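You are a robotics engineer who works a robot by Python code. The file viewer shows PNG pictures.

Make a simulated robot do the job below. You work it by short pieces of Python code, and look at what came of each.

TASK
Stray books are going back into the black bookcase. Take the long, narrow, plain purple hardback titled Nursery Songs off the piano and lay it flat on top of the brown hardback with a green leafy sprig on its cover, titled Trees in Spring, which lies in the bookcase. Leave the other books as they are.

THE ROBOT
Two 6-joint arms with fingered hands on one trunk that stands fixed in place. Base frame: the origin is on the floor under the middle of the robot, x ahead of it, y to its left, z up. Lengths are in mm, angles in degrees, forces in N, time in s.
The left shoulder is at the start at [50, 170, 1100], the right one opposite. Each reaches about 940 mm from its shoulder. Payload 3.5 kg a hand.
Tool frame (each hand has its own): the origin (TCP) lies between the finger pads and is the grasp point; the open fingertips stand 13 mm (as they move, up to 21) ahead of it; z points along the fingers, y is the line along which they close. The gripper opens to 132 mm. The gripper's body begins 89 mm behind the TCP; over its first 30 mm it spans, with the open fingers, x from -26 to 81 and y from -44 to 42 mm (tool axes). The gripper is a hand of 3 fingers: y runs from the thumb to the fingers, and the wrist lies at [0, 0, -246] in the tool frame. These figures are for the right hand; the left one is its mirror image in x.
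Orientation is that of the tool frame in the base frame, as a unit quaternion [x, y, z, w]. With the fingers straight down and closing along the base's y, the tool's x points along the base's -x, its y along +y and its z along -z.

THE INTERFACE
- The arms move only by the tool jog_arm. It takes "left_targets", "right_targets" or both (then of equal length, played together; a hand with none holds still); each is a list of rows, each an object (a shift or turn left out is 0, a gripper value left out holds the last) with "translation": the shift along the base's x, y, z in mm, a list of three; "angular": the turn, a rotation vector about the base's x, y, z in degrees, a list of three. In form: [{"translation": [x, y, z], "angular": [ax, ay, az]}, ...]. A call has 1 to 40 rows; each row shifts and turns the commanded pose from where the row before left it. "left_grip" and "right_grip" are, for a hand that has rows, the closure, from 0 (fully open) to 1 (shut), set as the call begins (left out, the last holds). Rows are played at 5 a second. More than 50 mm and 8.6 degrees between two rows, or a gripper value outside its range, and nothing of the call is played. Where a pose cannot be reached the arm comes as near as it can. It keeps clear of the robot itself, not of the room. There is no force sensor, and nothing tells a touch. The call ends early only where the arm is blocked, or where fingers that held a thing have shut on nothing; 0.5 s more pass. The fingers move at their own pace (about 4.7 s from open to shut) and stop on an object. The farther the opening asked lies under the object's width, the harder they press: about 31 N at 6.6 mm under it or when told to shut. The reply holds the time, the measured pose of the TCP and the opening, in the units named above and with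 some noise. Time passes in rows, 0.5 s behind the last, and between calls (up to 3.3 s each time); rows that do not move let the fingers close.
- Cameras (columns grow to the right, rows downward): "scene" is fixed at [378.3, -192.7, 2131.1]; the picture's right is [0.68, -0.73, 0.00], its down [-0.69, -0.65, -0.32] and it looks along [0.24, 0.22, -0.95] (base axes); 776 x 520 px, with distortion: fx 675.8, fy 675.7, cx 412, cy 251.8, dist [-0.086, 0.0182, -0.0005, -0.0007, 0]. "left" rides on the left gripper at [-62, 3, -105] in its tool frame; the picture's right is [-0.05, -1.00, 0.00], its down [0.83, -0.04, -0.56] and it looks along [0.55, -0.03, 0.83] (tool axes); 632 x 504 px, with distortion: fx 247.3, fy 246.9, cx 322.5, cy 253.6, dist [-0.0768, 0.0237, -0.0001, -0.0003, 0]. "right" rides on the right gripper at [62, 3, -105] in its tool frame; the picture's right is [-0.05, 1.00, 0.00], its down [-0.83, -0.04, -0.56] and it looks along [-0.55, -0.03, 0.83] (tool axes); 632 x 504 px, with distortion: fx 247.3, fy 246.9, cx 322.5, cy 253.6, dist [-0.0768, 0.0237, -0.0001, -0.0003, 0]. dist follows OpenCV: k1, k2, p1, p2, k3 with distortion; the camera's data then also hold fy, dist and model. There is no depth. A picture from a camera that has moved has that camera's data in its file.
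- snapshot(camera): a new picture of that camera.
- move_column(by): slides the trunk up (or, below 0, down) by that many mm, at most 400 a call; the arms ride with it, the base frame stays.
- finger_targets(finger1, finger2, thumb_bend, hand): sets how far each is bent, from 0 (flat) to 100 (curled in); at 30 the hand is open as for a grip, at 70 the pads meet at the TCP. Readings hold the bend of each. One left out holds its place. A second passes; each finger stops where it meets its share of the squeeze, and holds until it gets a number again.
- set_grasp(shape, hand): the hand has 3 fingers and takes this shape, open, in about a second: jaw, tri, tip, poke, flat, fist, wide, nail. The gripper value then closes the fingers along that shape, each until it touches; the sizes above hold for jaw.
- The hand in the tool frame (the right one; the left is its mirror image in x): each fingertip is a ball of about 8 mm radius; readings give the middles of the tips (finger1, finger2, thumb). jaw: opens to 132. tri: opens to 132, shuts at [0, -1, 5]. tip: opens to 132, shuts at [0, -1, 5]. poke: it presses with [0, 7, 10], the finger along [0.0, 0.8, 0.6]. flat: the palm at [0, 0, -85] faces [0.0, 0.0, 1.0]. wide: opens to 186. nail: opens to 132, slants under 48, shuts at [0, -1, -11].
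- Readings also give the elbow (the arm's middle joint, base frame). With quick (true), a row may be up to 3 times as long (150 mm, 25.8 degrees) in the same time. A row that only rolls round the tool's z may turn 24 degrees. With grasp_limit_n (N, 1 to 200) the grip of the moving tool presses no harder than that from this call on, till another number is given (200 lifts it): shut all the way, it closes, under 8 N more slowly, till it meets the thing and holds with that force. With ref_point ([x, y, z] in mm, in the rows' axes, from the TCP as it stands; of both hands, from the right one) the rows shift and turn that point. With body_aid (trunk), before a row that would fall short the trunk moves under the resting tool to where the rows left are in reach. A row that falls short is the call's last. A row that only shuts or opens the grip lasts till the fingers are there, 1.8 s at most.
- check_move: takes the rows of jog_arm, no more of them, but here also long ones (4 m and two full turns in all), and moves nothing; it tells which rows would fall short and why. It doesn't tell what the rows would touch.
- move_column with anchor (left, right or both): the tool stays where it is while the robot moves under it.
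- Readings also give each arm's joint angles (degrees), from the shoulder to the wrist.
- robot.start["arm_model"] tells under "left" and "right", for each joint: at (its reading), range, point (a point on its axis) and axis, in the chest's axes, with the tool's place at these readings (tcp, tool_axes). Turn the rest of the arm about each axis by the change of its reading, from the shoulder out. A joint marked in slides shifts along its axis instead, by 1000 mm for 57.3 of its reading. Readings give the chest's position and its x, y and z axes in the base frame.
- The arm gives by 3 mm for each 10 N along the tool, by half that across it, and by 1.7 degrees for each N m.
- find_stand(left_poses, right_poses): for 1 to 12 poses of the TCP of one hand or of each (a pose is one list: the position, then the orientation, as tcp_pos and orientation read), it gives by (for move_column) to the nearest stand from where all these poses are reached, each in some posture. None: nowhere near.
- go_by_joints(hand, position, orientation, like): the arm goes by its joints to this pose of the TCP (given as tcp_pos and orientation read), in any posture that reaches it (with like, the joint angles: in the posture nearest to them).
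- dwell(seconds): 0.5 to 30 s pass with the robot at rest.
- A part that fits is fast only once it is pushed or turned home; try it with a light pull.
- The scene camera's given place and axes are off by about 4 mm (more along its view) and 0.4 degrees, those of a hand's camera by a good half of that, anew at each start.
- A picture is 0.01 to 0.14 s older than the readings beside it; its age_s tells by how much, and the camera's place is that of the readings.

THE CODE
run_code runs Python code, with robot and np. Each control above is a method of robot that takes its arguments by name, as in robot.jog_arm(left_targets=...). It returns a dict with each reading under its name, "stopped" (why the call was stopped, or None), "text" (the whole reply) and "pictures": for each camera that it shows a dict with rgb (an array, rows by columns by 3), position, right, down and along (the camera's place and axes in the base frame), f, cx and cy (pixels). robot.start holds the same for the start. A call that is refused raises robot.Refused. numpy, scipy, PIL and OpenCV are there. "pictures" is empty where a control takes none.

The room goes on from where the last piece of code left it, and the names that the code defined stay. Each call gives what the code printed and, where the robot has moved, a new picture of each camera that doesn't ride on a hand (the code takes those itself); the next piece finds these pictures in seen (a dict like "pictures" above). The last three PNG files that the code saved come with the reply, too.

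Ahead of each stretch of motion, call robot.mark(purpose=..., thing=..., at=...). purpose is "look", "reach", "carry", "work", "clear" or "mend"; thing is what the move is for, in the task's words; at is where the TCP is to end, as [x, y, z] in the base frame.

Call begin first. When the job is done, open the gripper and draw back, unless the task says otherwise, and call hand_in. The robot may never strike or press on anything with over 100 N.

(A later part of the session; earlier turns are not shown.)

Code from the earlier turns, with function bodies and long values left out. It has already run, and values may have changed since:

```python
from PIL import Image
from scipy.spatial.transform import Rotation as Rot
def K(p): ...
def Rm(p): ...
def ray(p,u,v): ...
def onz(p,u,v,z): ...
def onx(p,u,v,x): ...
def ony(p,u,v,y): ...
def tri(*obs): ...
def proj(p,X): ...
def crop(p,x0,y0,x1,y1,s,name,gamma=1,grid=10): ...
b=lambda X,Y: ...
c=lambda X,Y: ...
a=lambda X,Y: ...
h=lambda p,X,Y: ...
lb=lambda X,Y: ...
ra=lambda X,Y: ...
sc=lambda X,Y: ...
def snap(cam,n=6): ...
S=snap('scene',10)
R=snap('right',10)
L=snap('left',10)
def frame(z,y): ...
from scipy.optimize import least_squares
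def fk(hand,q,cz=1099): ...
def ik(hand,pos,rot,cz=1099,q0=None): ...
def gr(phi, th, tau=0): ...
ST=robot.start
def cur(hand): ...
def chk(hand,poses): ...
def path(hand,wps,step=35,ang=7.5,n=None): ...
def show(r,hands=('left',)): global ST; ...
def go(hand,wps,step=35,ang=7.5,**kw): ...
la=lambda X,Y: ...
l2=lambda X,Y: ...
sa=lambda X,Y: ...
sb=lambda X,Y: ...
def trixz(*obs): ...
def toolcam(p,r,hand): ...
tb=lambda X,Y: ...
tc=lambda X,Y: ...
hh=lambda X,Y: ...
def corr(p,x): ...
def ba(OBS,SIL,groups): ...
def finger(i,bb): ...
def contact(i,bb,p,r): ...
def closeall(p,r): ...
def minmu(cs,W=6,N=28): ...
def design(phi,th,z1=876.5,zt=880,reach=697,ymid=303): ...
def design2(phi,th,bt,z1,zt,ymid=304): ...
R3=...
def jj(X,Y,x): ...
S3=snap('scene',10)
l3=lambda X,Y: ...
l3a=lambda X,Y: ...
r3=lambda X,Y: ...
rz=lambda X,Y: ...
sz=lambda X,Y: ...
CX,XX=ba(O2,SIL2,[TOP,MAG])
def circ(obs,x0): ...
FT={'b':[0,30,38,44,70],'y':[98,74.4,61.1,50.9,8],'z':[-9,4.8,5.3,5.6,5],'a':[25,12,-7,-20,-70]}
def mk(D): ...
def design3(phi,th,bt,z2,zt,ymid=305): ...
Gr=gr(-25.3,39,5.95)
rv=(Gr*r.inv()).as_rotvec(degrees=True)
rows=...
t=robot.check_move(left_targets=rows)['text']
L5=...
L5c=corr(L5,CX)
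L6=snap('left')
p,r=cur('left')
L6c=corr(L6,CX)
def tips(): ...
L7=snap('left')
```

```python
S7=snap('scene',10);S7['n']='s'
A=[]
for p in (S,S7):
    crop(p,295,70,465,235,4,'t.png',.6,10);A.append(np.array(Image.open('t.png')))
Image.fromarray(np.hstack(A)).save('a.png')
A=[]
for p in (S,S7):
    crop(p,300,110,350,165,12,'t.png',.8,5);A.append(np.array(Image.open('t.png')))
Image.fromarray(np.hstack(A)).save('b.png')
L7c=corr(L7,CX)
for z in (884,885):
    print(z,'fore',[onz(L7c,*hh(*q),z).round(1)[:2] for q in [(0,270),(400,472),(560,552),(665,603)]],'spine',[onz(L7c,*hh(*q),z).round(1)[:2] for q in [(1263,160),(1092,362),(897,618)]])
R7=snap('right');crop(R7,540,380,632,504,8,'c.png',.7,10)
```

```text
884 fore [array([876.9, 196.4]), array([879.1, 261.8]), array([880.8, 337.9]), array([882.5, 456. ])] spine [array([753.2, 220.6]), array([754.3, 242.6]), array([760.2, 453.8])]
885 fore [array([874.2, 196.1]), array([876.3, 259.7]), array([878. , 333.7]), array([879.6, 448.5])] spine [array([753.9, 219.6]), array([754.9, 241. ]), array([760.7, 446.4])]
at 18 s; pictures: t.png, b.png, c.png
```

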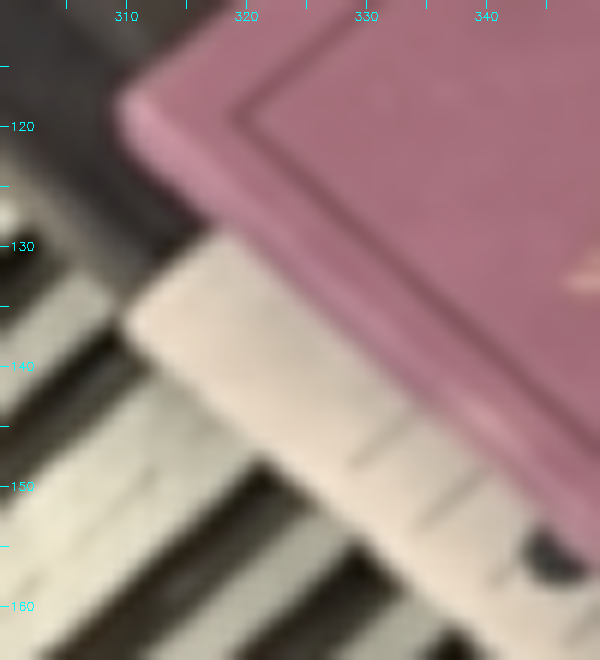

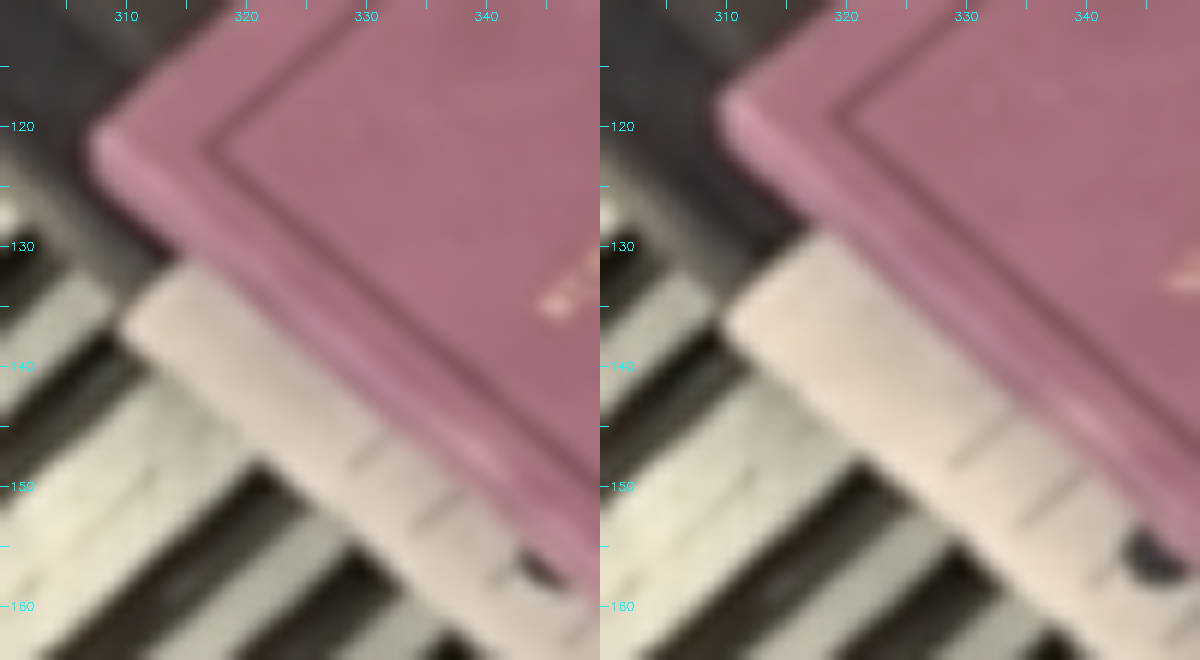

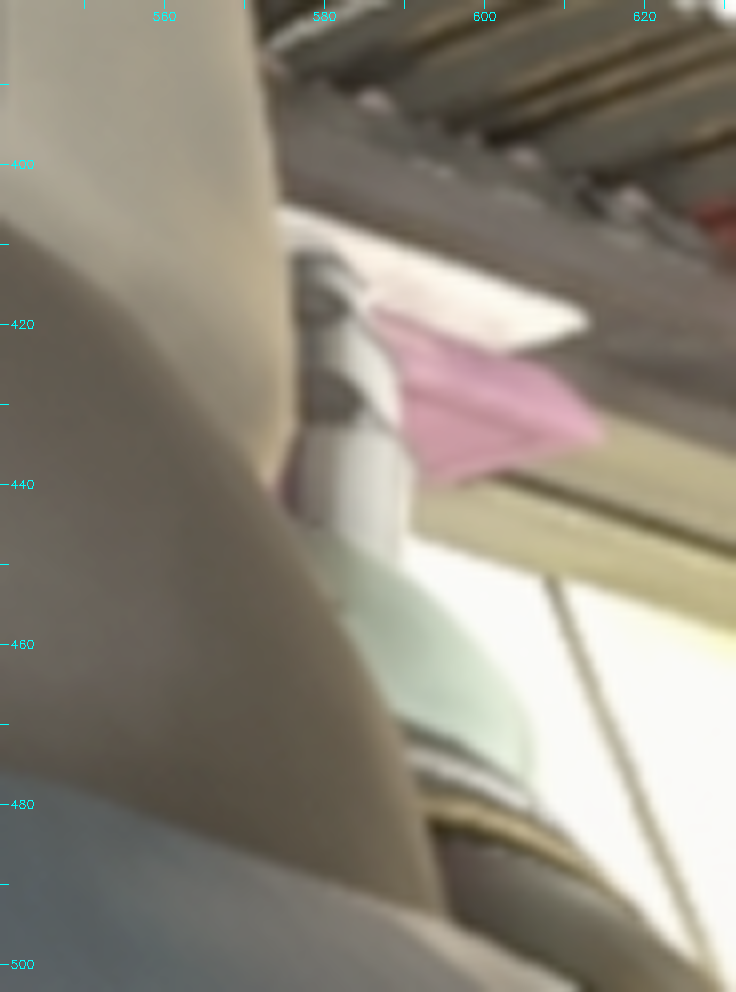

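```python
show(robot.finger_targets(thumb_bend=0,hand='left'));tips()
TT={'b':[0,14,30,44,70],'y':[96.,84.8,75,52,9],'z':[-10,-1.1,3.8,4.5,4],'a':[22,15,9,-20,-70]}
FM=[mk(FT),mk(FT),mk(TT)]
LO=np.array([-61.5,-156,866.4]);HI=np.array([61.5,156,885])
def design4(phi,th,bt,z2,zt,ymid):
    def f(v):
        p,r=v[:3],gr(phi,th,v[3]);t=[p+r.apply(finger(i,bb)[0]) for i,bb in enumerate([v[4],v[5],bt])]
        return [t[1][2]-z2,t[2][2]-zt,(t[0][1]+t[1][1]+2*t[2][1])/4-ymid,t[0][0]-70.5,t[1][0]-69.8,t[2][0]+70.45]
    v=least_squares(f,[15,0,880,5,40,42]).x;return v[:3],gr(phi,th,v[3]),v[3]
Bc=np.array([801,305,0.]);By=Rot.from_euler('z',-7,degrees=True)
for phi,th,z2 in [(-14,36,883),(-16,36,883),(-16,36,882),(-18,36,882),(-16,34,882),(-18,33,882),(-16,38,883)]:
    p,r,tau=design4(phi,th,1,z2,876,-17);cs=closeall(p,r);pw,rw=Bc+By.apply(p),By*r
    print(phi,th,pw.round(1),round(tau,2),'reach',np.linalg.norm(pw+rw.apply([0,0,-246])-[50,169.8,1099.7]).round(1),[(round(c_[0],1),(Bc+By.apply(c_[3])).round(1)) for c_ in cs])
    print('   gam',[round(np.degrees(np.arcsin(-c_[2][2]))) for c_ in cs],'mu',[round(minmu(cs,W),2).item() for W in(2.5,4.5,6.5)],'cam',round(min((p+r.apply([-81,y,-89]))[2] for y in(-20,25))-885))
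    Rz=Rot.from_euler('z',-90,degrees=True);w=np.array([780,-230,0])+Rz.apply(p+r.apply([0,0,-246]));print('   place reach',np.linalg.norm(w[:2]-[50,170]).round(),[(np.array([780,-230,581-866.4])+Rz.apply(c_[3])).round() for c_ in cs])
```

```text
t 20.0 stopped None chest [0.2, 0.4, 1098.8]
left {'tcp_pos': [829.0, 282.3, 876.2], 'orientation': [0.786, 0.519, 0.306, -0.139], 'width': 158.7, 'shape': 'fingers', 'bend': [31.0, 40.0, 23.0], 'fingertips': [[-11.3, 73.2, 4.9], [12.1, 57.0, 3.1], [-0.4, -99.9, -12.5]], 'joint angles': [-1.6, 87.5, 0.0, 15.8, -35.7, -69.1, -14.0]}
[[893.5 245.7 872.6]
 [884.7 268.7 887. ]
 [734.7 317.5 875.7]]
Traceback (most recent call last):
  File "code32", line 14, in <module>
    print(phi,th,pw.round(1),round(tau,2),'reach',np.linalg.norm(pw+rw.apply([0,0,-246])-[50,169.8,1099.7]).round(1),[(round(c_[0],1),(Bc+By.apply(c_[3])).round(1)) for c_ in cs])
                                                                                                                                                                               ^^
TypeError: 'NoneType' object is not iterable
at 20 s; pictures: scene
```

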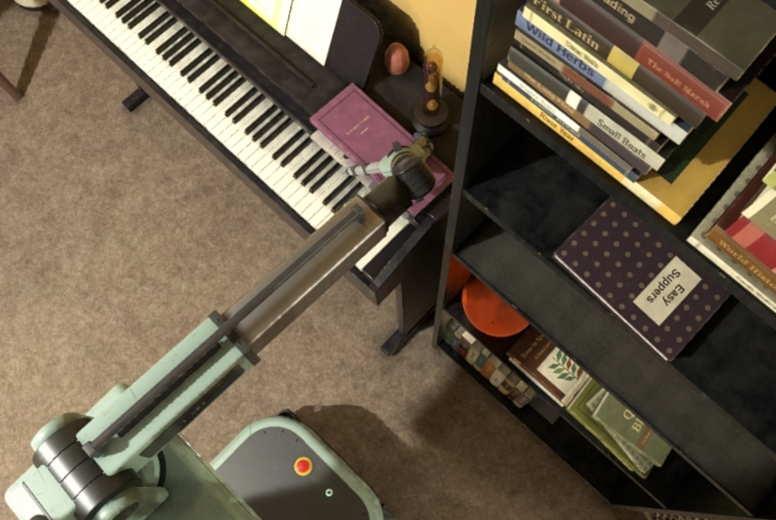

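```python
TT={'b':[0,4,14,30,44,70],'y':[100.5,96.,84.8,75,52,9],'z':[-13.3,-9.5,-1.1,3.8,4.5,4],'a':[24,22,15,9,-20,-70]}
FM=[mk(FT),mk(FT),mk(TT)]
def design4(phi,th,bt,z2,zt,ymid):
    def f(v):
        p,r=v[:3],gr(phi,th,v[3]);bs=[v[4],v[5],bt];t=[p+r.apply(finger(i,bb)[0]) for i,bb in enumerate(bs)]
        return [t[1][2]-z2,t[2][2]-zt,(t[0][1]+t[1][1]+2*t[2][1])/4-ymid]+[contact(i,bs[i],p,r)[0] for i in range(3)]
    v=least_squares(f,[12,-20,877,5,36,41]).x;return v[:3],gr(phi,th,v[3]),v[3]
for phi,th,z2,bt in [(-14,36,883,5),(-16,36,883,5),(-16,36,882,5),(-16,36,882,8),(-18,36,882,5),(-16,34,882,5),(-18,33,882,5),(-16,38,883,5)]:
    p,r,tau=design4(phi,th,bt,z2,876,-17);cs=closeall(p,r);pw,rw=Bc+By.apply(p),By*r
    if cs is None: continue
    print(phi,th,pw.round(1),round(tau,2),'reach',np.linalg.norm(pw+rw.apply([0,0,-246])-[50,169.8,1099.7]).round(1),[(round(c_[0],1),(Bc+By.apply(c_[3])).round(1)) for c_ in cs])
    print('   gam',[round(np.degrees(np.arcsin(-c_[2][2]))) for c_ in cs],'mu',[round(minmu(cs,W),2).item() for W in(2.5,4.5,6.5)],'cam',round(min((p+r.apply([-81,y,-89]))[2] for y in(-20,25))-885))
    Rz=Rot.from_euler('z',-90,degrees=True);w=np.array([780,-230,0])+Rz.apply(p+r.apply([0,0,-246]));print('   place reach',np.linalg.norm(w[:2]-[50,170]).round(),[(np.array([780,-230,581-866.4])+Rz.apply(c_[3])).round() for c_ in cs])
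```

```text
-14 36 [819.3 280.9 876.6] 4.61 reach 703.2 [(43.9, array([865.4, 256.4, 869.2])), (46.2, array([867.8, 276.2, 883. ])), (5.0, array([728.7, 310.3, 876. ]))]
   gam [0, 0, 11] mu [0.25, 0.36, 0.49] cam 14
   place reach 681.0 [array([ 740., -300.,  584.]), array([ 760., -300.,  598.]), array([ 776., -158.,  591.])]
-16 36 [818.8 280.3 876.6] 4.6 reach 698.3 [(43.3, array([865. , 253.7, 869.3])), (45.9, array([867.5, 273.8, 883. ])), (5.0, array([729.3, 312.8, 876. ]))]
   gam [0, 0, 10] mu [0.27, 0.37, 0.49] cam 14
   place reach 680.0 [array([ 737., -300.,  584.]), array([ 757., -300.,  598.]), array([ 779., -158.,  591.])]
-16 36 [818.8 280.3 876. ] 4.2 reach 699.5 [(43.2, array([865. , 253.7, 868.3])), (45.9, array([867.5, 273.7, 882. ])), (5.0, array([729.2, 312.8, 876. ]))]
   gam [0, 0, 11] mu [0.28, 0.38, 0.49] cam 14
   place reach 680.0 [array([ 737., -300.,  583.]), array([ 757., -300.,  597.]), array([ 779., -158.,  591.])]
-16 36 [815.4 281.  876.4] 3.39 reach 698.7 [(41.0, array([864.9, 252.9, 868.3])), (43.8, array([867.4, 273.1, 882. ])), (8.0, array([729.6, 313.5, 876. ]))]
   gam [0, 0, 9] mu [0.29, 0.38, 0.5] cam 15
   place reach 679.0 [array([ 736., -300.,  583.]), array([ 756., -300.,  597.]), array([ 780., -158.,  591.])]
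-18 36 [818.2 279.8 875.9] 4.18 reach 694.5 [(42.4, array([864.7, 251. , 868.4])), (45.6, array([867.2, 271.3, 882. ])), (5.0, array([729.8, 315.4, 876. ]))]
   gam [0, 0, 8] mu [0.31, 0.4, 0.5] cam 14
   place reach 678.0 [array([ 734., -300.,  583.]), array([ 755., -300.,  597.]), array([ 782., -158.,  591.])]
-16 34 [818.7 280.3 876.2] 4.45 reach 700.8 [(43.1, array([865. , 253.2, 869. ])), (45.9, array([867.5, 273.8, 882. ])), (5.0, array([729.2, 313. , 876. ]))]
   gam [0, 0, 10] mu [0.28, 0.38, 0.49] cam 18
   place reach 686.0 [array([ 736., -300.,  584.]), array([ 757., -300.,  597.]), array([ 779., -158.,  591.])]
-18 33 [818.1 279.8 876.3] 4.55 reach 696.8 [(42.2, array([864.6, 250.3, 869.5])), (45.5, array([867.2, 271.3, 882. ])), (5.0, array([729.8, 315.7, 876. ]))]
   gam [0, 0, 8] mu [0.31, 0.4, 0.5] cam 20
   place reach 688.0 [array([ 733., -300.,  584.]), array([ 755., -300.,  597.]), array([ 782., -158.,  591.])]
-16 38 [818.9 280.3 876.4] 4.35 reach 697.2 [(43.3, array([865.1, 254.2, 868.6])), (45.9, array([867.5, 273.7, 883. ])), (5.0, array([729.2, 312.6, 876. ]))]
   gam [0, 0, 11] mu [0.27, 0.37, 0.49] cam 10
   place reach 674.0 [array([ 737., -300.,  583.]), array([ 757., -300.,  598.]), array([ 779., -158.,  591.])]
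at 20 s; pictures: none, as the robot has not moved
```

```python
Rc,R3c,Sc,Lc=corr(R,CX),corr(R3,CX),corr(S3,CX),corr(L,CX)
obs=[(Rc,*b(*q)[1:]) for q in [(870,440),(1208,440),(1040,267),(1040,612)]]+[(R3c,*r3(*q)[1:]) for q in [(636,610),(1092,630),(855,397),(880,845),(690,468)]]+[(Sc,440+X/6-.5,260+Y/6-.5) for X,Y in [(127,220),(170,360),(360,466),(535,392),(160,115)]]+[(Lc,*lb(*q)[1:]) for q in [(720,336),(860,295),(985,205)]]
def fb(v): return [np.linalg.norm(np.cross(v[:3]-ray(*o)[0],ray(*o)[1]))-v[3] for o in obs]
s=least_squares(fb,[807,-61,624,87]);BALL=s.x;print(BALL.round(1),s.fun.round(1))
print('stack foot',[onz(Rc,*rz(*q)[1:],z).round() for z in(581,590) for q in [(490,205),(555,570),(592,790)]],[onz(Sc,*sz(*q)[1:],z).round() for z in(581,590) for q in [(408,710),(648,420)]])
def design5(phi,th,bt,z1,zt,ymid):
    def f(v):
        p,r=v[:3],gr(phi,th,v[3]);bs=[v[4],v[5],bt];t=[p+r.apply(finger(i,bb)[0]) for i,bb in enumerate(bs)]
        return [t[0][2]-z1,t[2][2]-zt,(t[0][1]+t[1][1]+2*t[2][1])/4-ymid]+[contact(i,bs[i],p,r)[0] for i in range(3)]
    v=least_squares(f,[12,-20,877,5,36,41]).x;return v[:3],gr(phi,th,v[3]),v[3]
for phi,th,bt,ym in [(-16,28,5,-5),(-18,28,5,-5),(-20,28,5,-5),(-20,26,5,-5),(-18,30,5,-5),(-18,28,5,-10),(-18,28,5,0),(-18,28,8,-5)]:
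    p,r,tau=design5(phi,th,bt,875,875,ym);cs=closeall(p,r);pw,rw=Bc+By.apply(p),By*r
    if cs is None: continue
    print(phi,th,pw.round(1),round(tau,2),'reach',np.linalg.norm(pw+rw.apply([0,0,-246])-[50,169.8,1099.7]).round(1),[(round(c_[0],1),(Bc+By.apply(c_[3])).round(1)) for c_ in cs])
    print('   gam',[round(np.degrees(np.arcsin(-c_[2][2]))) for c_ in cs],'mu',[round(minmu(cs,W),2).item() for W in(2.5,4.5,6.5)])
    Rz=Rot.from_euler('z',-90,degrees=True);w=np.array([760,-230,0])+Rz.apply(p+r.apply([0,0,-246]));print('   place reach',np.linalg.norm(w[:2]-[50,170]).round(),[(np.array([760,-230,581-866.4])+Rz.apply(c_[3])).round() for c_ in cs])
```

```text
[810.3 -63.1 620.3  89.8] [-0.9 -3.9 -0.8  0.5 -0.5  1.4  1.4  1.7  0.   1.3 -0.3  0.5  0.3  0.5
 -0.3  0.4 -1.4]
stack foot [array([ 734., -319.,  581.]), array([ 843., -320.,  581.]), array([ 918., -321.,  581.]), array([ 731., -317.,  590.]), array([ 838., -317.,  590.]), array([ 912., -319.,  590.])] [array([ 732., -319.,  581.]), array([ 822., -318.,  581.]), array([ 730., -319.,  590.]), array([ 819., -318.,  590.])]
-16 28 [820.1 292.1 879. ] 7.03 reach 701.0 [(43.0, array([866.3, 263.9, 875. ])), (45.8, array([868.9, 285.7, 885.6])), (5.0, array([731. , 325.5, 875. ]))]
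   gam [0, 4, 9] mu [0.28, 0.31, 0.36]
   place reach 698.0 [array([ 727., -300.,  590.]), array([ 749., -300.,  600.]), array([ 772., -158.,  590.])]
-18 28 [819.4 291.6 878.9] 6.94 reach 697.4 [(42.1, array([865.9, 261.1, 875. ])), (45.4, array([868.6, 283.3, 885.5])), (5.0, array([731.5, 328.1, 875. ]))]
   gam [0, 3, 8] mu [0.3, 0.33, 0.37]
   place reach 697.0 [array([ 724., -300.,  590.]), array([ 747., -300.,  600.]), array([ 774., -158.,  590.])]
-20 28 [818.6 291.3 878.7] 6.81 reach 693.9 [(40.7, array([866.1, 258.1, 875. ])), (44.9, array([868.3, 280.8, 885.2])), (5.0, array([732. , 330.8, 875. ]))]
   gam [2, 2, 6] mu [0.37, 0.39, 0.41]
   place reach 696.0 [array([ 721., -300.,  590.]), array([ 744., -300.,  600.]), array([ 777., -158.,  590.])]
-20 26 [818.5 291.3 878.4] 6.74 reach 697.4 [(40.5, array([866. , 257.6, 875. ])), (44.8, array([868.3, 280.7, 884.5])), (5.0, array([732. , 331.1, 875. ]))]
   gam [2, 0, 7] mu [0.38, 0.4, 0.42]
   place reach 704.0 [array([ 721., -300.,  590.]), array([ 744., -300.,  599.]), array([ 777., -158.,  590.])]
-18 30 [819.6 291.6 879.1] 7.0 reach 694.4 [(42.3, array([866. , 261.5, 875. ])), (45.5, array([868.6, 283.3, 886.2])), (5.0, array([731.6, 327.9, 875. ]))]
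   gam [0, 8, 8] mu [0.33, 0.37, 0.42]
   place reach 690.0 [array([ 725., -300.,  590.]), array([ 747., -300.,  601.]), array([ 774., -158.,  590.])]
-18 28 [818.8 286.7 878.9] 6.94 reach 696.6 [(42.1, array([865.3, 256.1, 875. ])), (45.4, array([868. , 278.3, 885.5])), (5.0, array([730.9, 323.2, 875. ]))]
   gam [0, 3, 8] mu [0.31, 0.36, 0.43]
   place reach 693.0 [array([ 719., -300.,  590.]), array([ 742., -300.,  600.]), array([ 769., -158.,  590.])]
-18 28 [820.  296.6 878.9] 6.94 reach 698.3 [(42.1, array([866.5, 266.1, 875. ])), (45.4, array([869.3, 288.2, 885.5])), (5.0, array([732.1, 333.1, 875. ]))]
   gam [0, 3, 8] mu [0.3, 0.32, 0.34]
   place reach 701.0 [array([ 729., -300.,  590.]), array([ 752., -300.,  600.]), array([ 779., -158.,  590.])]
-18 28 [816.1 292.7 879.2] 6.0 reach 697.3 [(39.4, array([866.6, 260.2, 875. ])), (43.3, array([868.6, 282.8, 885.3])), (8.0, array([731.9, 328.8, 875. ]))]
   gam [4, 2, 7] mu [0.34, 0.36, 0.38]
   place reach 697.0 [array([ 724., -301.,  590.]), array([ 746., -300.,  600.]), array([ 775., -158.,  590.])]
at 20 s; pictures: none, as the robot has not moved
```

```python
Gp,Gr=np.array([818.5,289.5,878.8]),gr(-25,29.5,7)
robot.mark(purpose='reach',thing='purple hardback Nursery Songs',at=[818,290,879])
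go('left',[([826,283.5,879],gr(-25.3,37.5,6.3)),(Gp,Gr)],step=2.5,ang=2)
tips()
L8=snap('left');L8['n']='l';S8=snap('scene',10);S8['n']='s'
crop(L8,0,0,632,504,2,'a.png',.6,20);crop(S8,290,60,480,250,6,'b.png',.6,10)
```

```text
t 22.0 stopped None chest [0.3, 0.3, 1098.9]
left {'tcp_pos': [820.1, 288.7, 879.6], 'orientation': [0.806, 0.531, 0.246, -0.087], 'width': 155.8, 'shape': 'fingers', 'bend': [30.0, 43.0, 27.0], 'fingertips': [[-12.3, 74.3, 5.4], [11.5, 53.2, 5.6], [0.2, -95.4, -8.4]], 'joint angles': [1.6, 89.5, 0.0, 15.7, -24.5, -71.1, -20.7]}
[[884.7 249.6 877.9]
 [873.3 277.9 886.8]
 [731.8 325.6 875.4]]
at 22 s; pictures: scene, a.png, b.png
```

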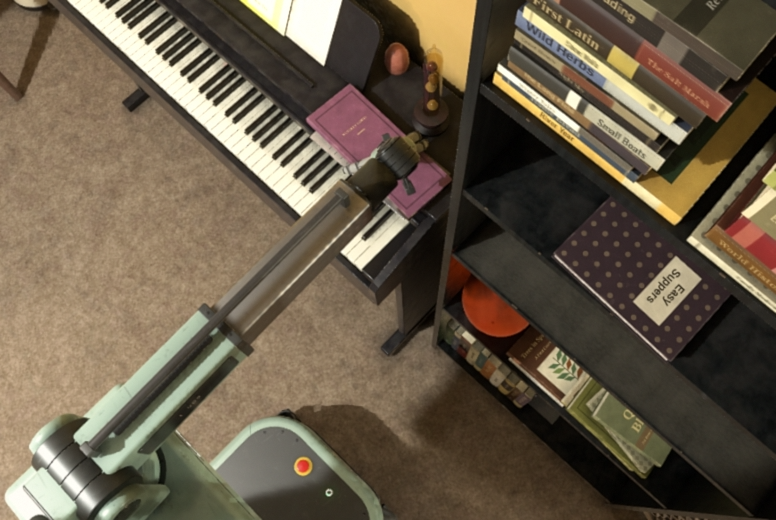

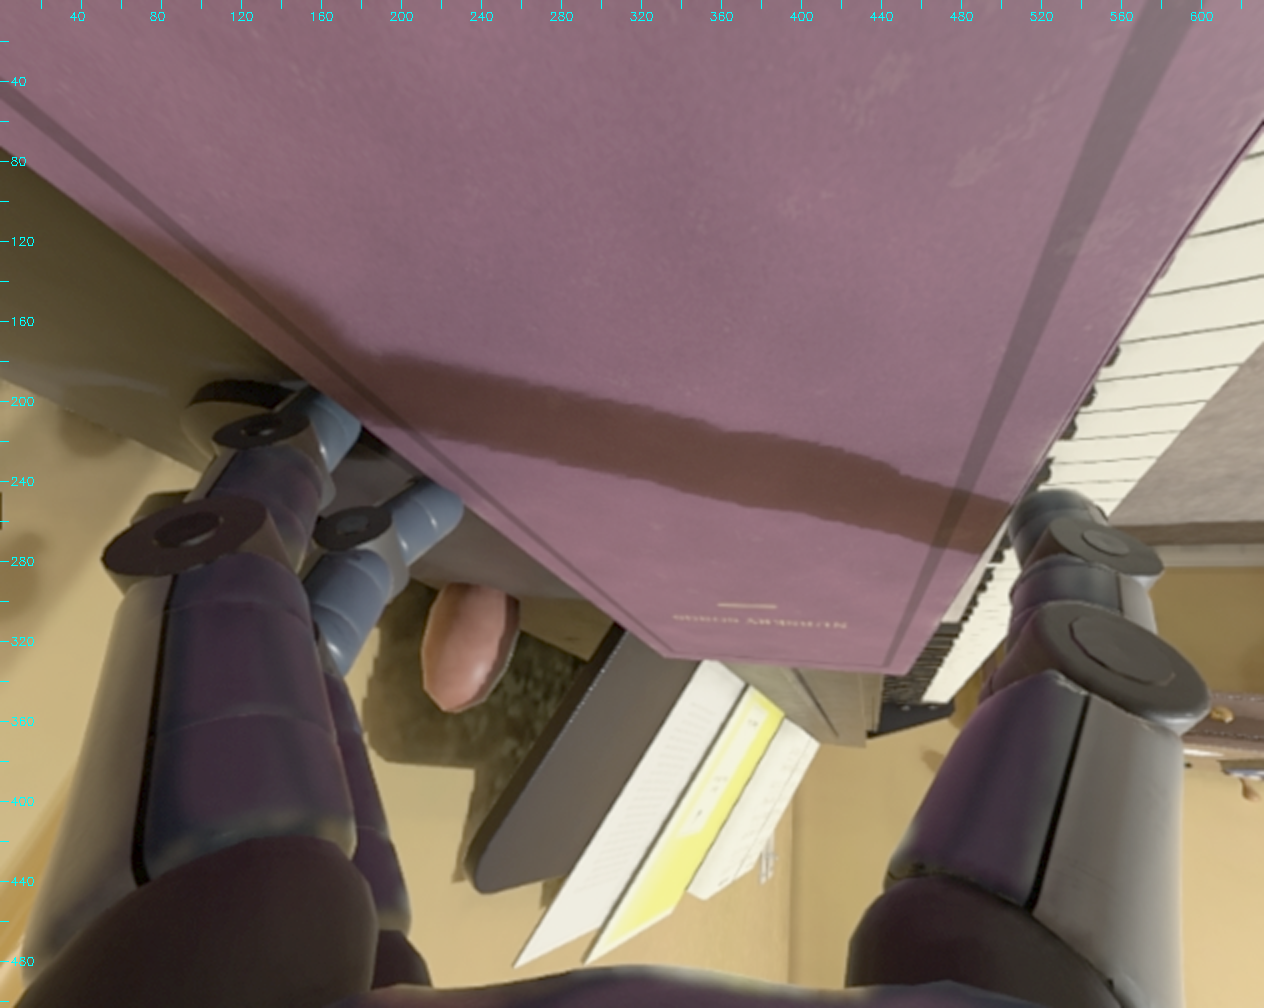

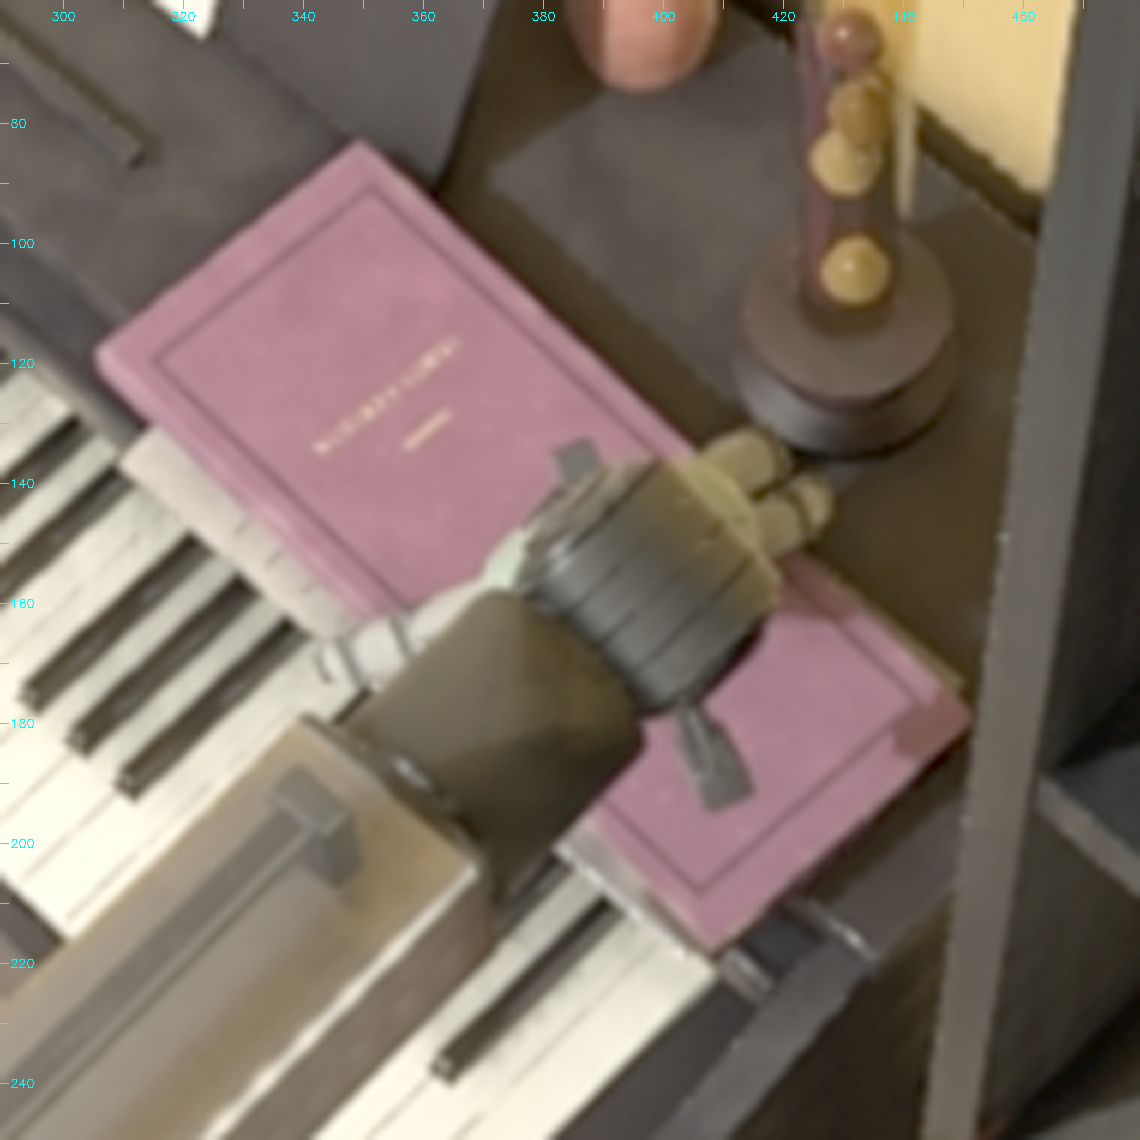

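```python
L8c=corr(L8,CX)
for z in (884,885):
    print(z,'fore',[onz(L8c,*hh(*q),z).round(1)[:2] for q in [(0,146),(365,427),(560,578),(664,656)]],'spine',[onz(L8c,*hh(*q),z).round(1)[:2] for q in [(1263,122),(1030,482),(906,673)]])
show(robot.finger_targets(finger1=50,finger2=53,thumb_bend=7,hand='left'));tips()
L9=snap('left');L9['n']='l'
crop(L9,0,0,632,504,2,'a.png',.6,20)
```

```text
884 fore [array([863.7, 196. ]), array([867.2, 251. ]), array([872.5, 339.1]), array([879.3, 460.9])] spine [array([740.8, 236. ]), array([744.4, 293. ]), array([757. , 470.5])]
885 fore [array([862. , 196.1]), array([865.4, 250.1]), array([870.6, 336.5]), array([877.2, 456. ])] spine [array([741.4, 235.4]), array([744.9, 291.3]), array([757.3, 465.3])]
t 23.1 stopped None chest [-0.2, 0.2, 1098.9]
left {'tcp_pos': [817.9, 289.0, 882.2], 'orientation': [0.804, 0.534, 0.245, -0.091], 'width': 134.8, 'shape': 'fingers', 'bend': [41.0, 46.0, 28.0], 'fingertips': [[-11.3, 55.2, 7.1], [11.9, 46.9, 4.1], [0.5, -93.5, -6.1]], 'joint angles': [1.6, 89.7, 0.0, 15.8, -24.9, -71.8, -20.2]}
[[866.4 259.9 876.9]
 [865.2 281.  889.9]
 [731.8 325.5 876.9]]
at 23 s; pictures: scene, a.png
```

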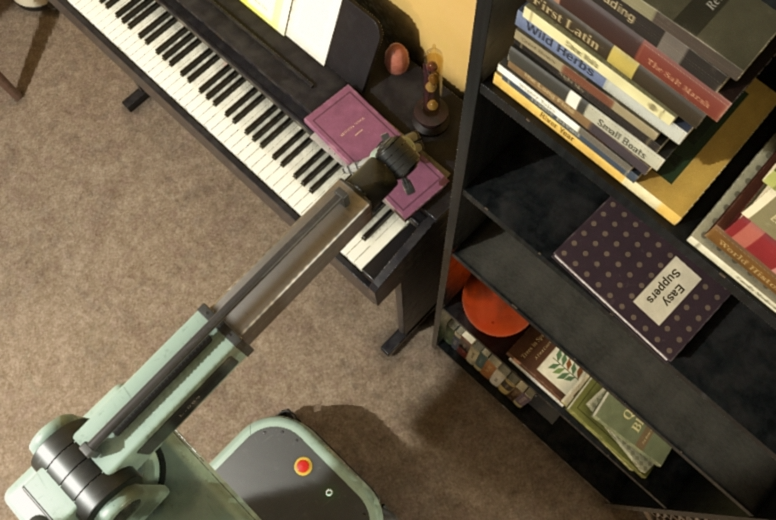

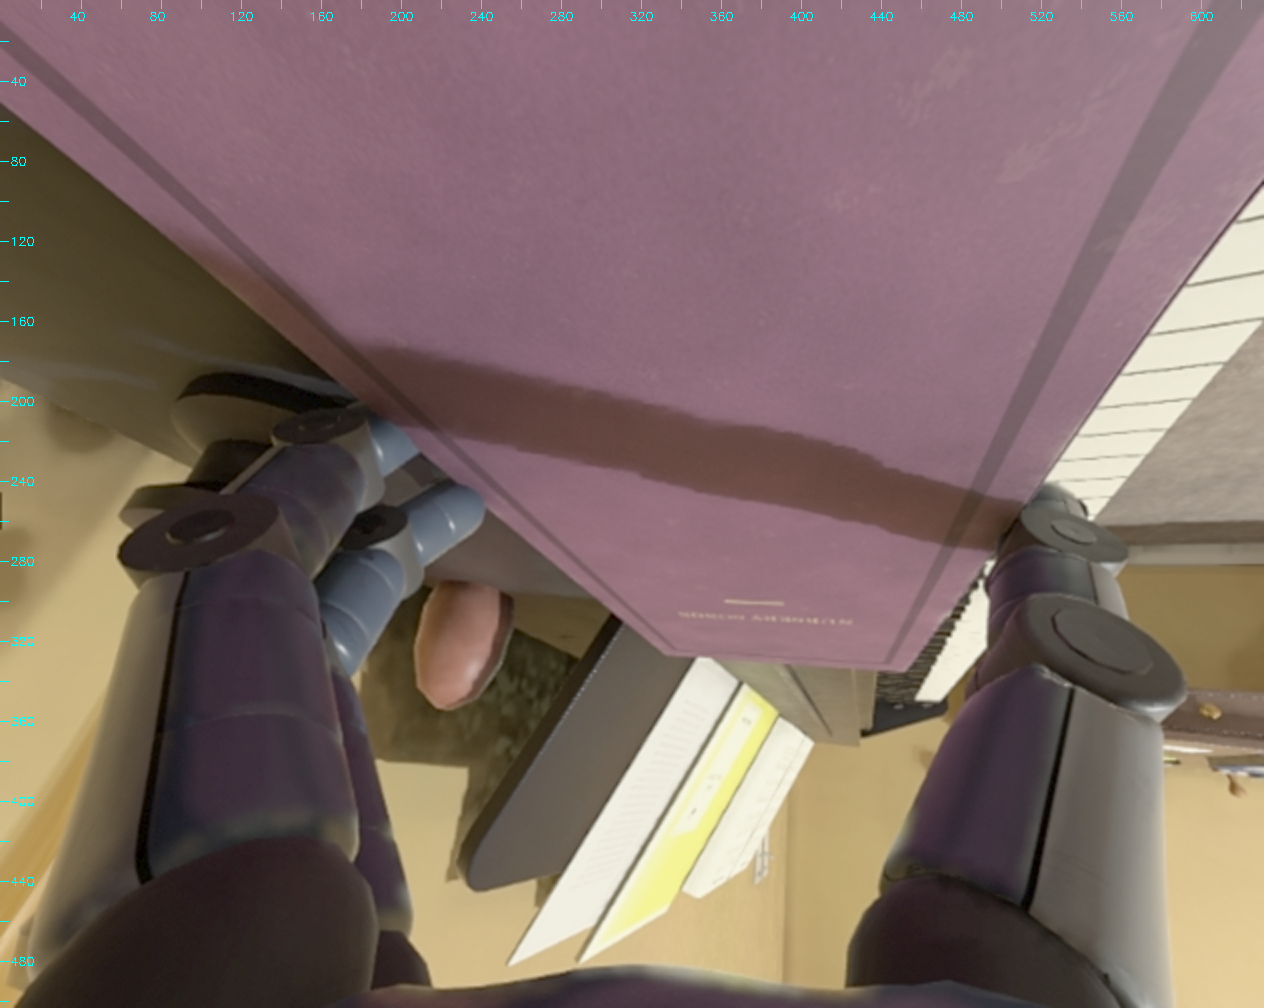

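```python
L9c=corr(L9,CX)
for z in (884,885):
    print(z,'fore',[onz(L9c,*hh(*q),z).round(1)[:2] for q in [(0,102),(420,450),(560,567),(668,655)]],'spine',[onz(L9c,*hh(*q),z).round(1)[:2] for q in [(1263,183),(1045,481),(906,669)]])
TP=np.array([[-11.5,55,6.3],[11.8,49.5,6.3],[.3,-93.5,-6.1]])
for phi,th,tau in [(-25.5,26,6),(-26,25.5,6),(-26.5,25,6),(-26,25,6.3)]:
    r=gr(phi,th,tau);p=np.array([861,259.5,874.5])-r.apply(TP[0])
    print(phi,th,p.round(1),(p+r.apply(TP)).round(1).tolist(),np.linalg.norm(p+r.apply([0,0,-246])-[50,169.8,1099.7]).round(1))
print(robot.check_move(left_targets=[{'translation':[0,0,0]}])['text'])
```

```text
884 fore [array([856.7, 193.6]), array([861.3, 262.5]), array([866.2, 333.3]), array([875.2, 468.7])] spine [array([733.7, 241.8]), array([737.3, 295.9]), array([751.5, 475. ])]
885 fore [array([855.1, 193.7]), array([859.7, 261.4]), array([864.5, 330.9]), array([873.4, 463.8])] spine [array([734.4, 241. ]), array([738. , 294.1]), array([751.8, 470. ])]
-25.5 26 [813.9 290.4 879.4] [[861.0, 259.5, 874.5], [864.1, 281.2, 884.1], [728.4, 328.5, 875.2]] 697.4
-26 25.5 [814.2 290.9 879.3] [[861.0, 259.5, 874.5], [864.4, 281.3, 883.9], [729.1, 329.8, 875.2]] 697.8
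-26.5 25 [814.5 291.3 879.3] [[861.0, 259.5, 874.5], [864.6, 281.3, 883.7], [729.7, 331.0, 875.1]] 698.4
-26 25 [814.2 290.9 879. ] [[861.0, 259.5, 874.5], [864.4, 281.3, 883.7], [729.1, 329.9, 874.3]] 697.7
every row is in reach
left fingertips at the last pose, as now bent (base frame): [[867.0, 259.0, 874.0], [867.0, 281.0, 886.0], [734.0, 326.0, 873.0]]
at 23 s; pictures: scene
```

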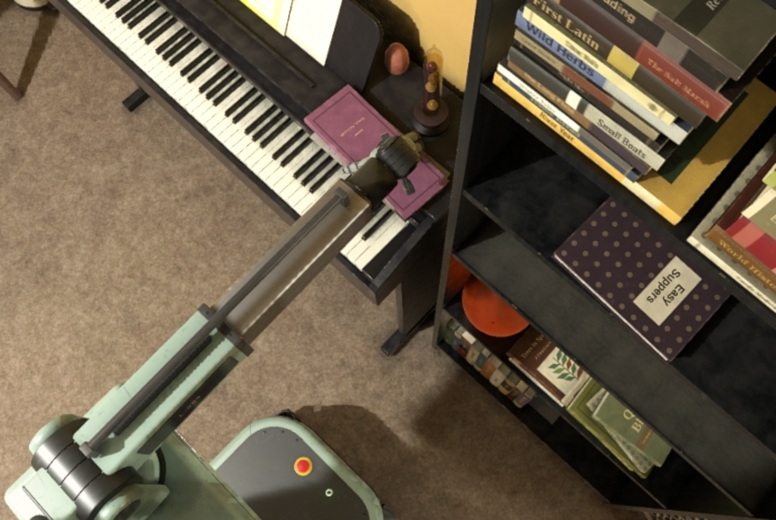

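```python
Gr=gr(-27.3,25,6.0);Gp=np.array([860.5,259.5,874.0])-Gr.apply(TP[0]);print(Gp)
robot.mark(purpose='mend',thing='grip on the purple hardback Nursery Songs',at=[float(round(v)) for v in Gp])
show(robot.finger_targets(finger1=40,finger2=41,thumb_bend=4,hand='left'));tips()
print(robot.check_move(left_targets=[{'translation':[0,0,0]}])['text'])
```

```text
[814.47114094 291.9899846  878.76288085]
t 24.5 stopped None chest [0.1, 0.5, 1098.9]
left {'tcp_pos': [819.9, 289.7, 879.4], 'orientation': [0.806, 0.531, 0.245, -0.088], 'width': 138.7, 'shape': 'fingers', 'bend': [40.0, 41.0, 31.0], 'fingertips': [[-11.4, 57.2, 6.2], [11.5, 56.0, 4.8], [0.2, -95.6, -9.0]], 'joint angles': [1.7, 89.5, 0.0, 15.8, -24.6, -71.3, -20.7]}
[[869.6 258.9 875.2]
 [875.4 277.5 887.5]
 [731.2 326.4 876. ]]
every row is in reach
left fingertips at the last pose, as now bent (base frame): [[869.0, 258.0, 875.0], [875.0, 277.0, 888.0], [731.0, 325.0, 876.0]]
at 25 s; pictures: scene
```

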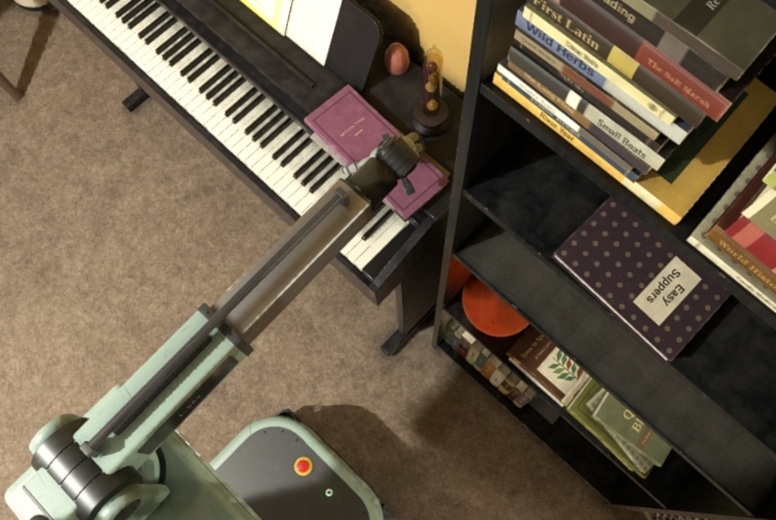

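```python
go('left',[(Gp+[0,0,-.5],Gr)],step=2,ang=1.5);tips()
L10=snap('left');L10['n']='l';S10=snap('scene',10);S10['n']='s'
crop(L10,0,0,632,504,2,'a.png',.6,20);crop(S10,290,60,480,250,6,'b.png',.6,10)
print(robot.check_move(left_targets=[{'translation':[0,0,0]}])['text'])
```

```text
t 26.2 stopped None chest [0.2, 0.2, 1098.9]
left {'tcp_pos': [814.9, 290.8, 879.2], 'orientation': [0.826, 0.518, 0.213, -0.064], 'width': 140.3, 'shape': 'fingers', 'bend': [41.0, 41.0, 28.0], 'fingertips': [[-12.7, 55.8, 6.6], [11.4, 55.3, 5.8], [-0.5, -97.6, -11.2]], 'joint angles': [3.3, 90.2, 0.0, 15.8, -18.9, -72.5, -26.1]}
[[861.3 257.  874.4]
 [869.6 277.  885.1]
 [725.3 331.2 877.9]]
every row is in reach
left fingertips at the last pose, as now bent (base frame): [[860.0, 259.0, 873.0], [869.0, 278.0, 884.0], [726.0, 332.0, 876.0]]
at 26 s; pictures: scene, a.png, b.png
```

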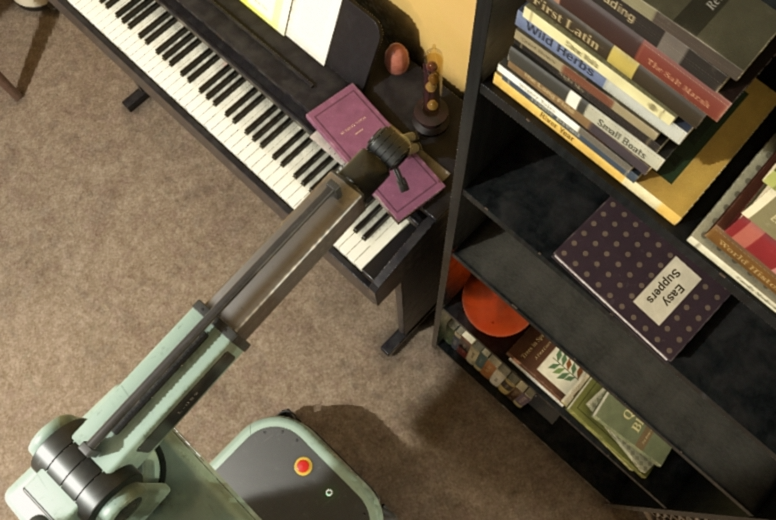

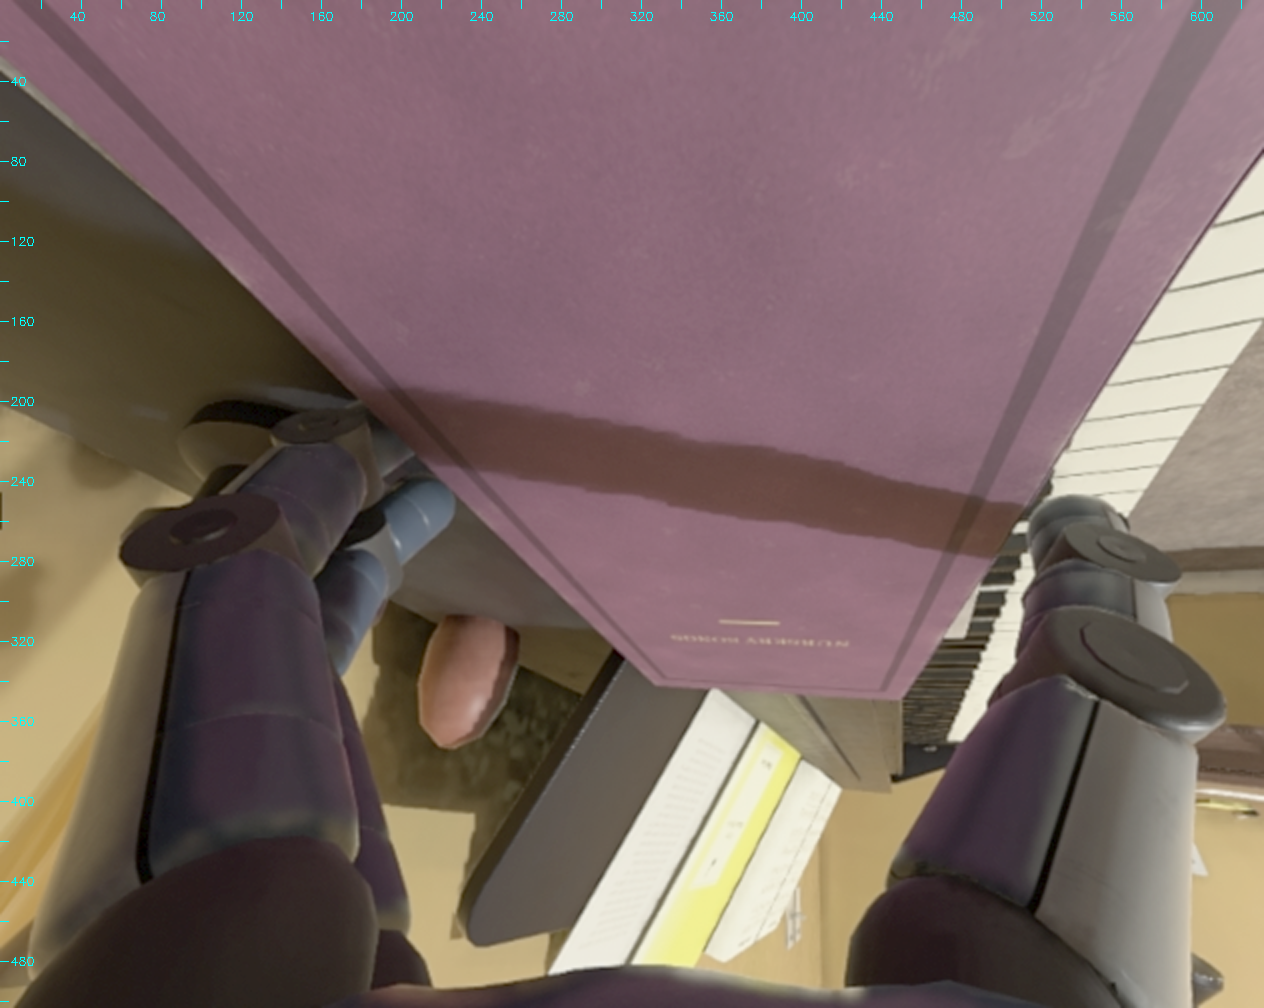

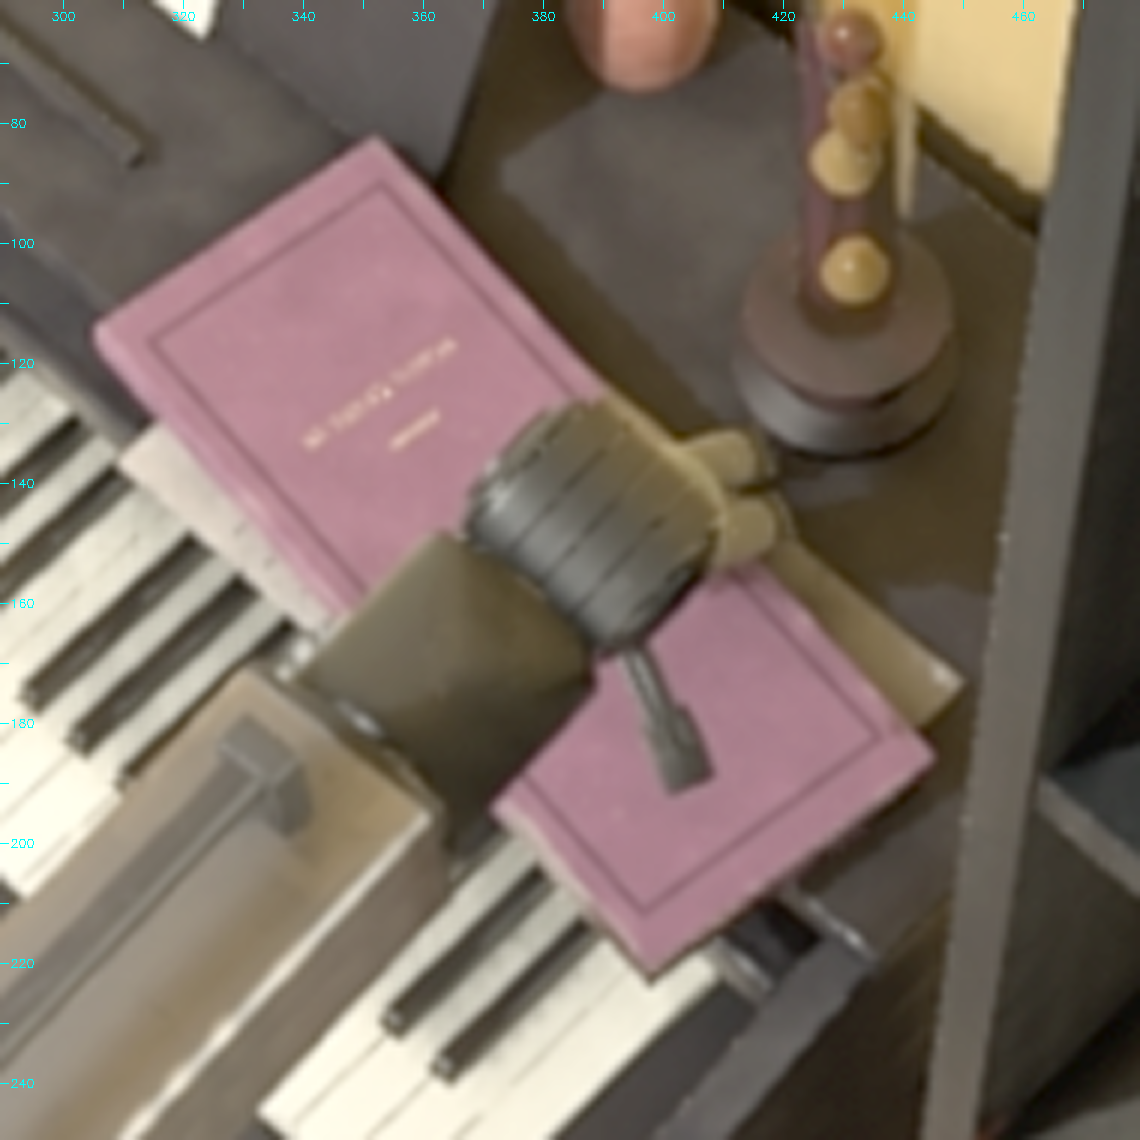

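```python
show(robot.finger_targets(finger1=49,finger2=51,thumb_bend=8,hand='left'));tips()
L11=snap('left');L11['n']='l';S11=snap('scene',10);S11['n']='s';ST11=dict(ST)
crop(L11,0,0,632,504,2,'a.png',.6,20);crop(S11,290,60,480,250,6,'b.png',.6,10)
print(robot.check_move(left_targets=[{'translation':[0,0,0]}])['text'])
```

```text
t 27.2 stopped None chest [0.1, 0.2, 1098.9]
left {'tcp_pos': [813.9, 290.6, 878.9], 'orientation': [0.825, 0.519, 0.211, -0.067], 'width': 133.8, 'shape': 'fingers', 'bend': [43.0, 47.0, 23.0], 'fingertips': [[-11.4, 52.0, 4.7], [12.3, 45.2, 5.8], [-0.1, -96.2, -8.4]], 'joint angles': [3.2, 90.2, 0.0, 15.9, -19.2, -72.9, -26.0]}
[[857.  259.2 875.5]
 [860.1 282.3 883.7]
 [726.3 331.2 876. ]]
every row is in reach
left fingertips at the last pose, as now bent (base frame): [[857.0, 259.0, 874.0], [860.0, 283.0, 883.0], [727.0, 333.0, 875.0]]
at 27 s; pictures: scene, a.png, b.png
```

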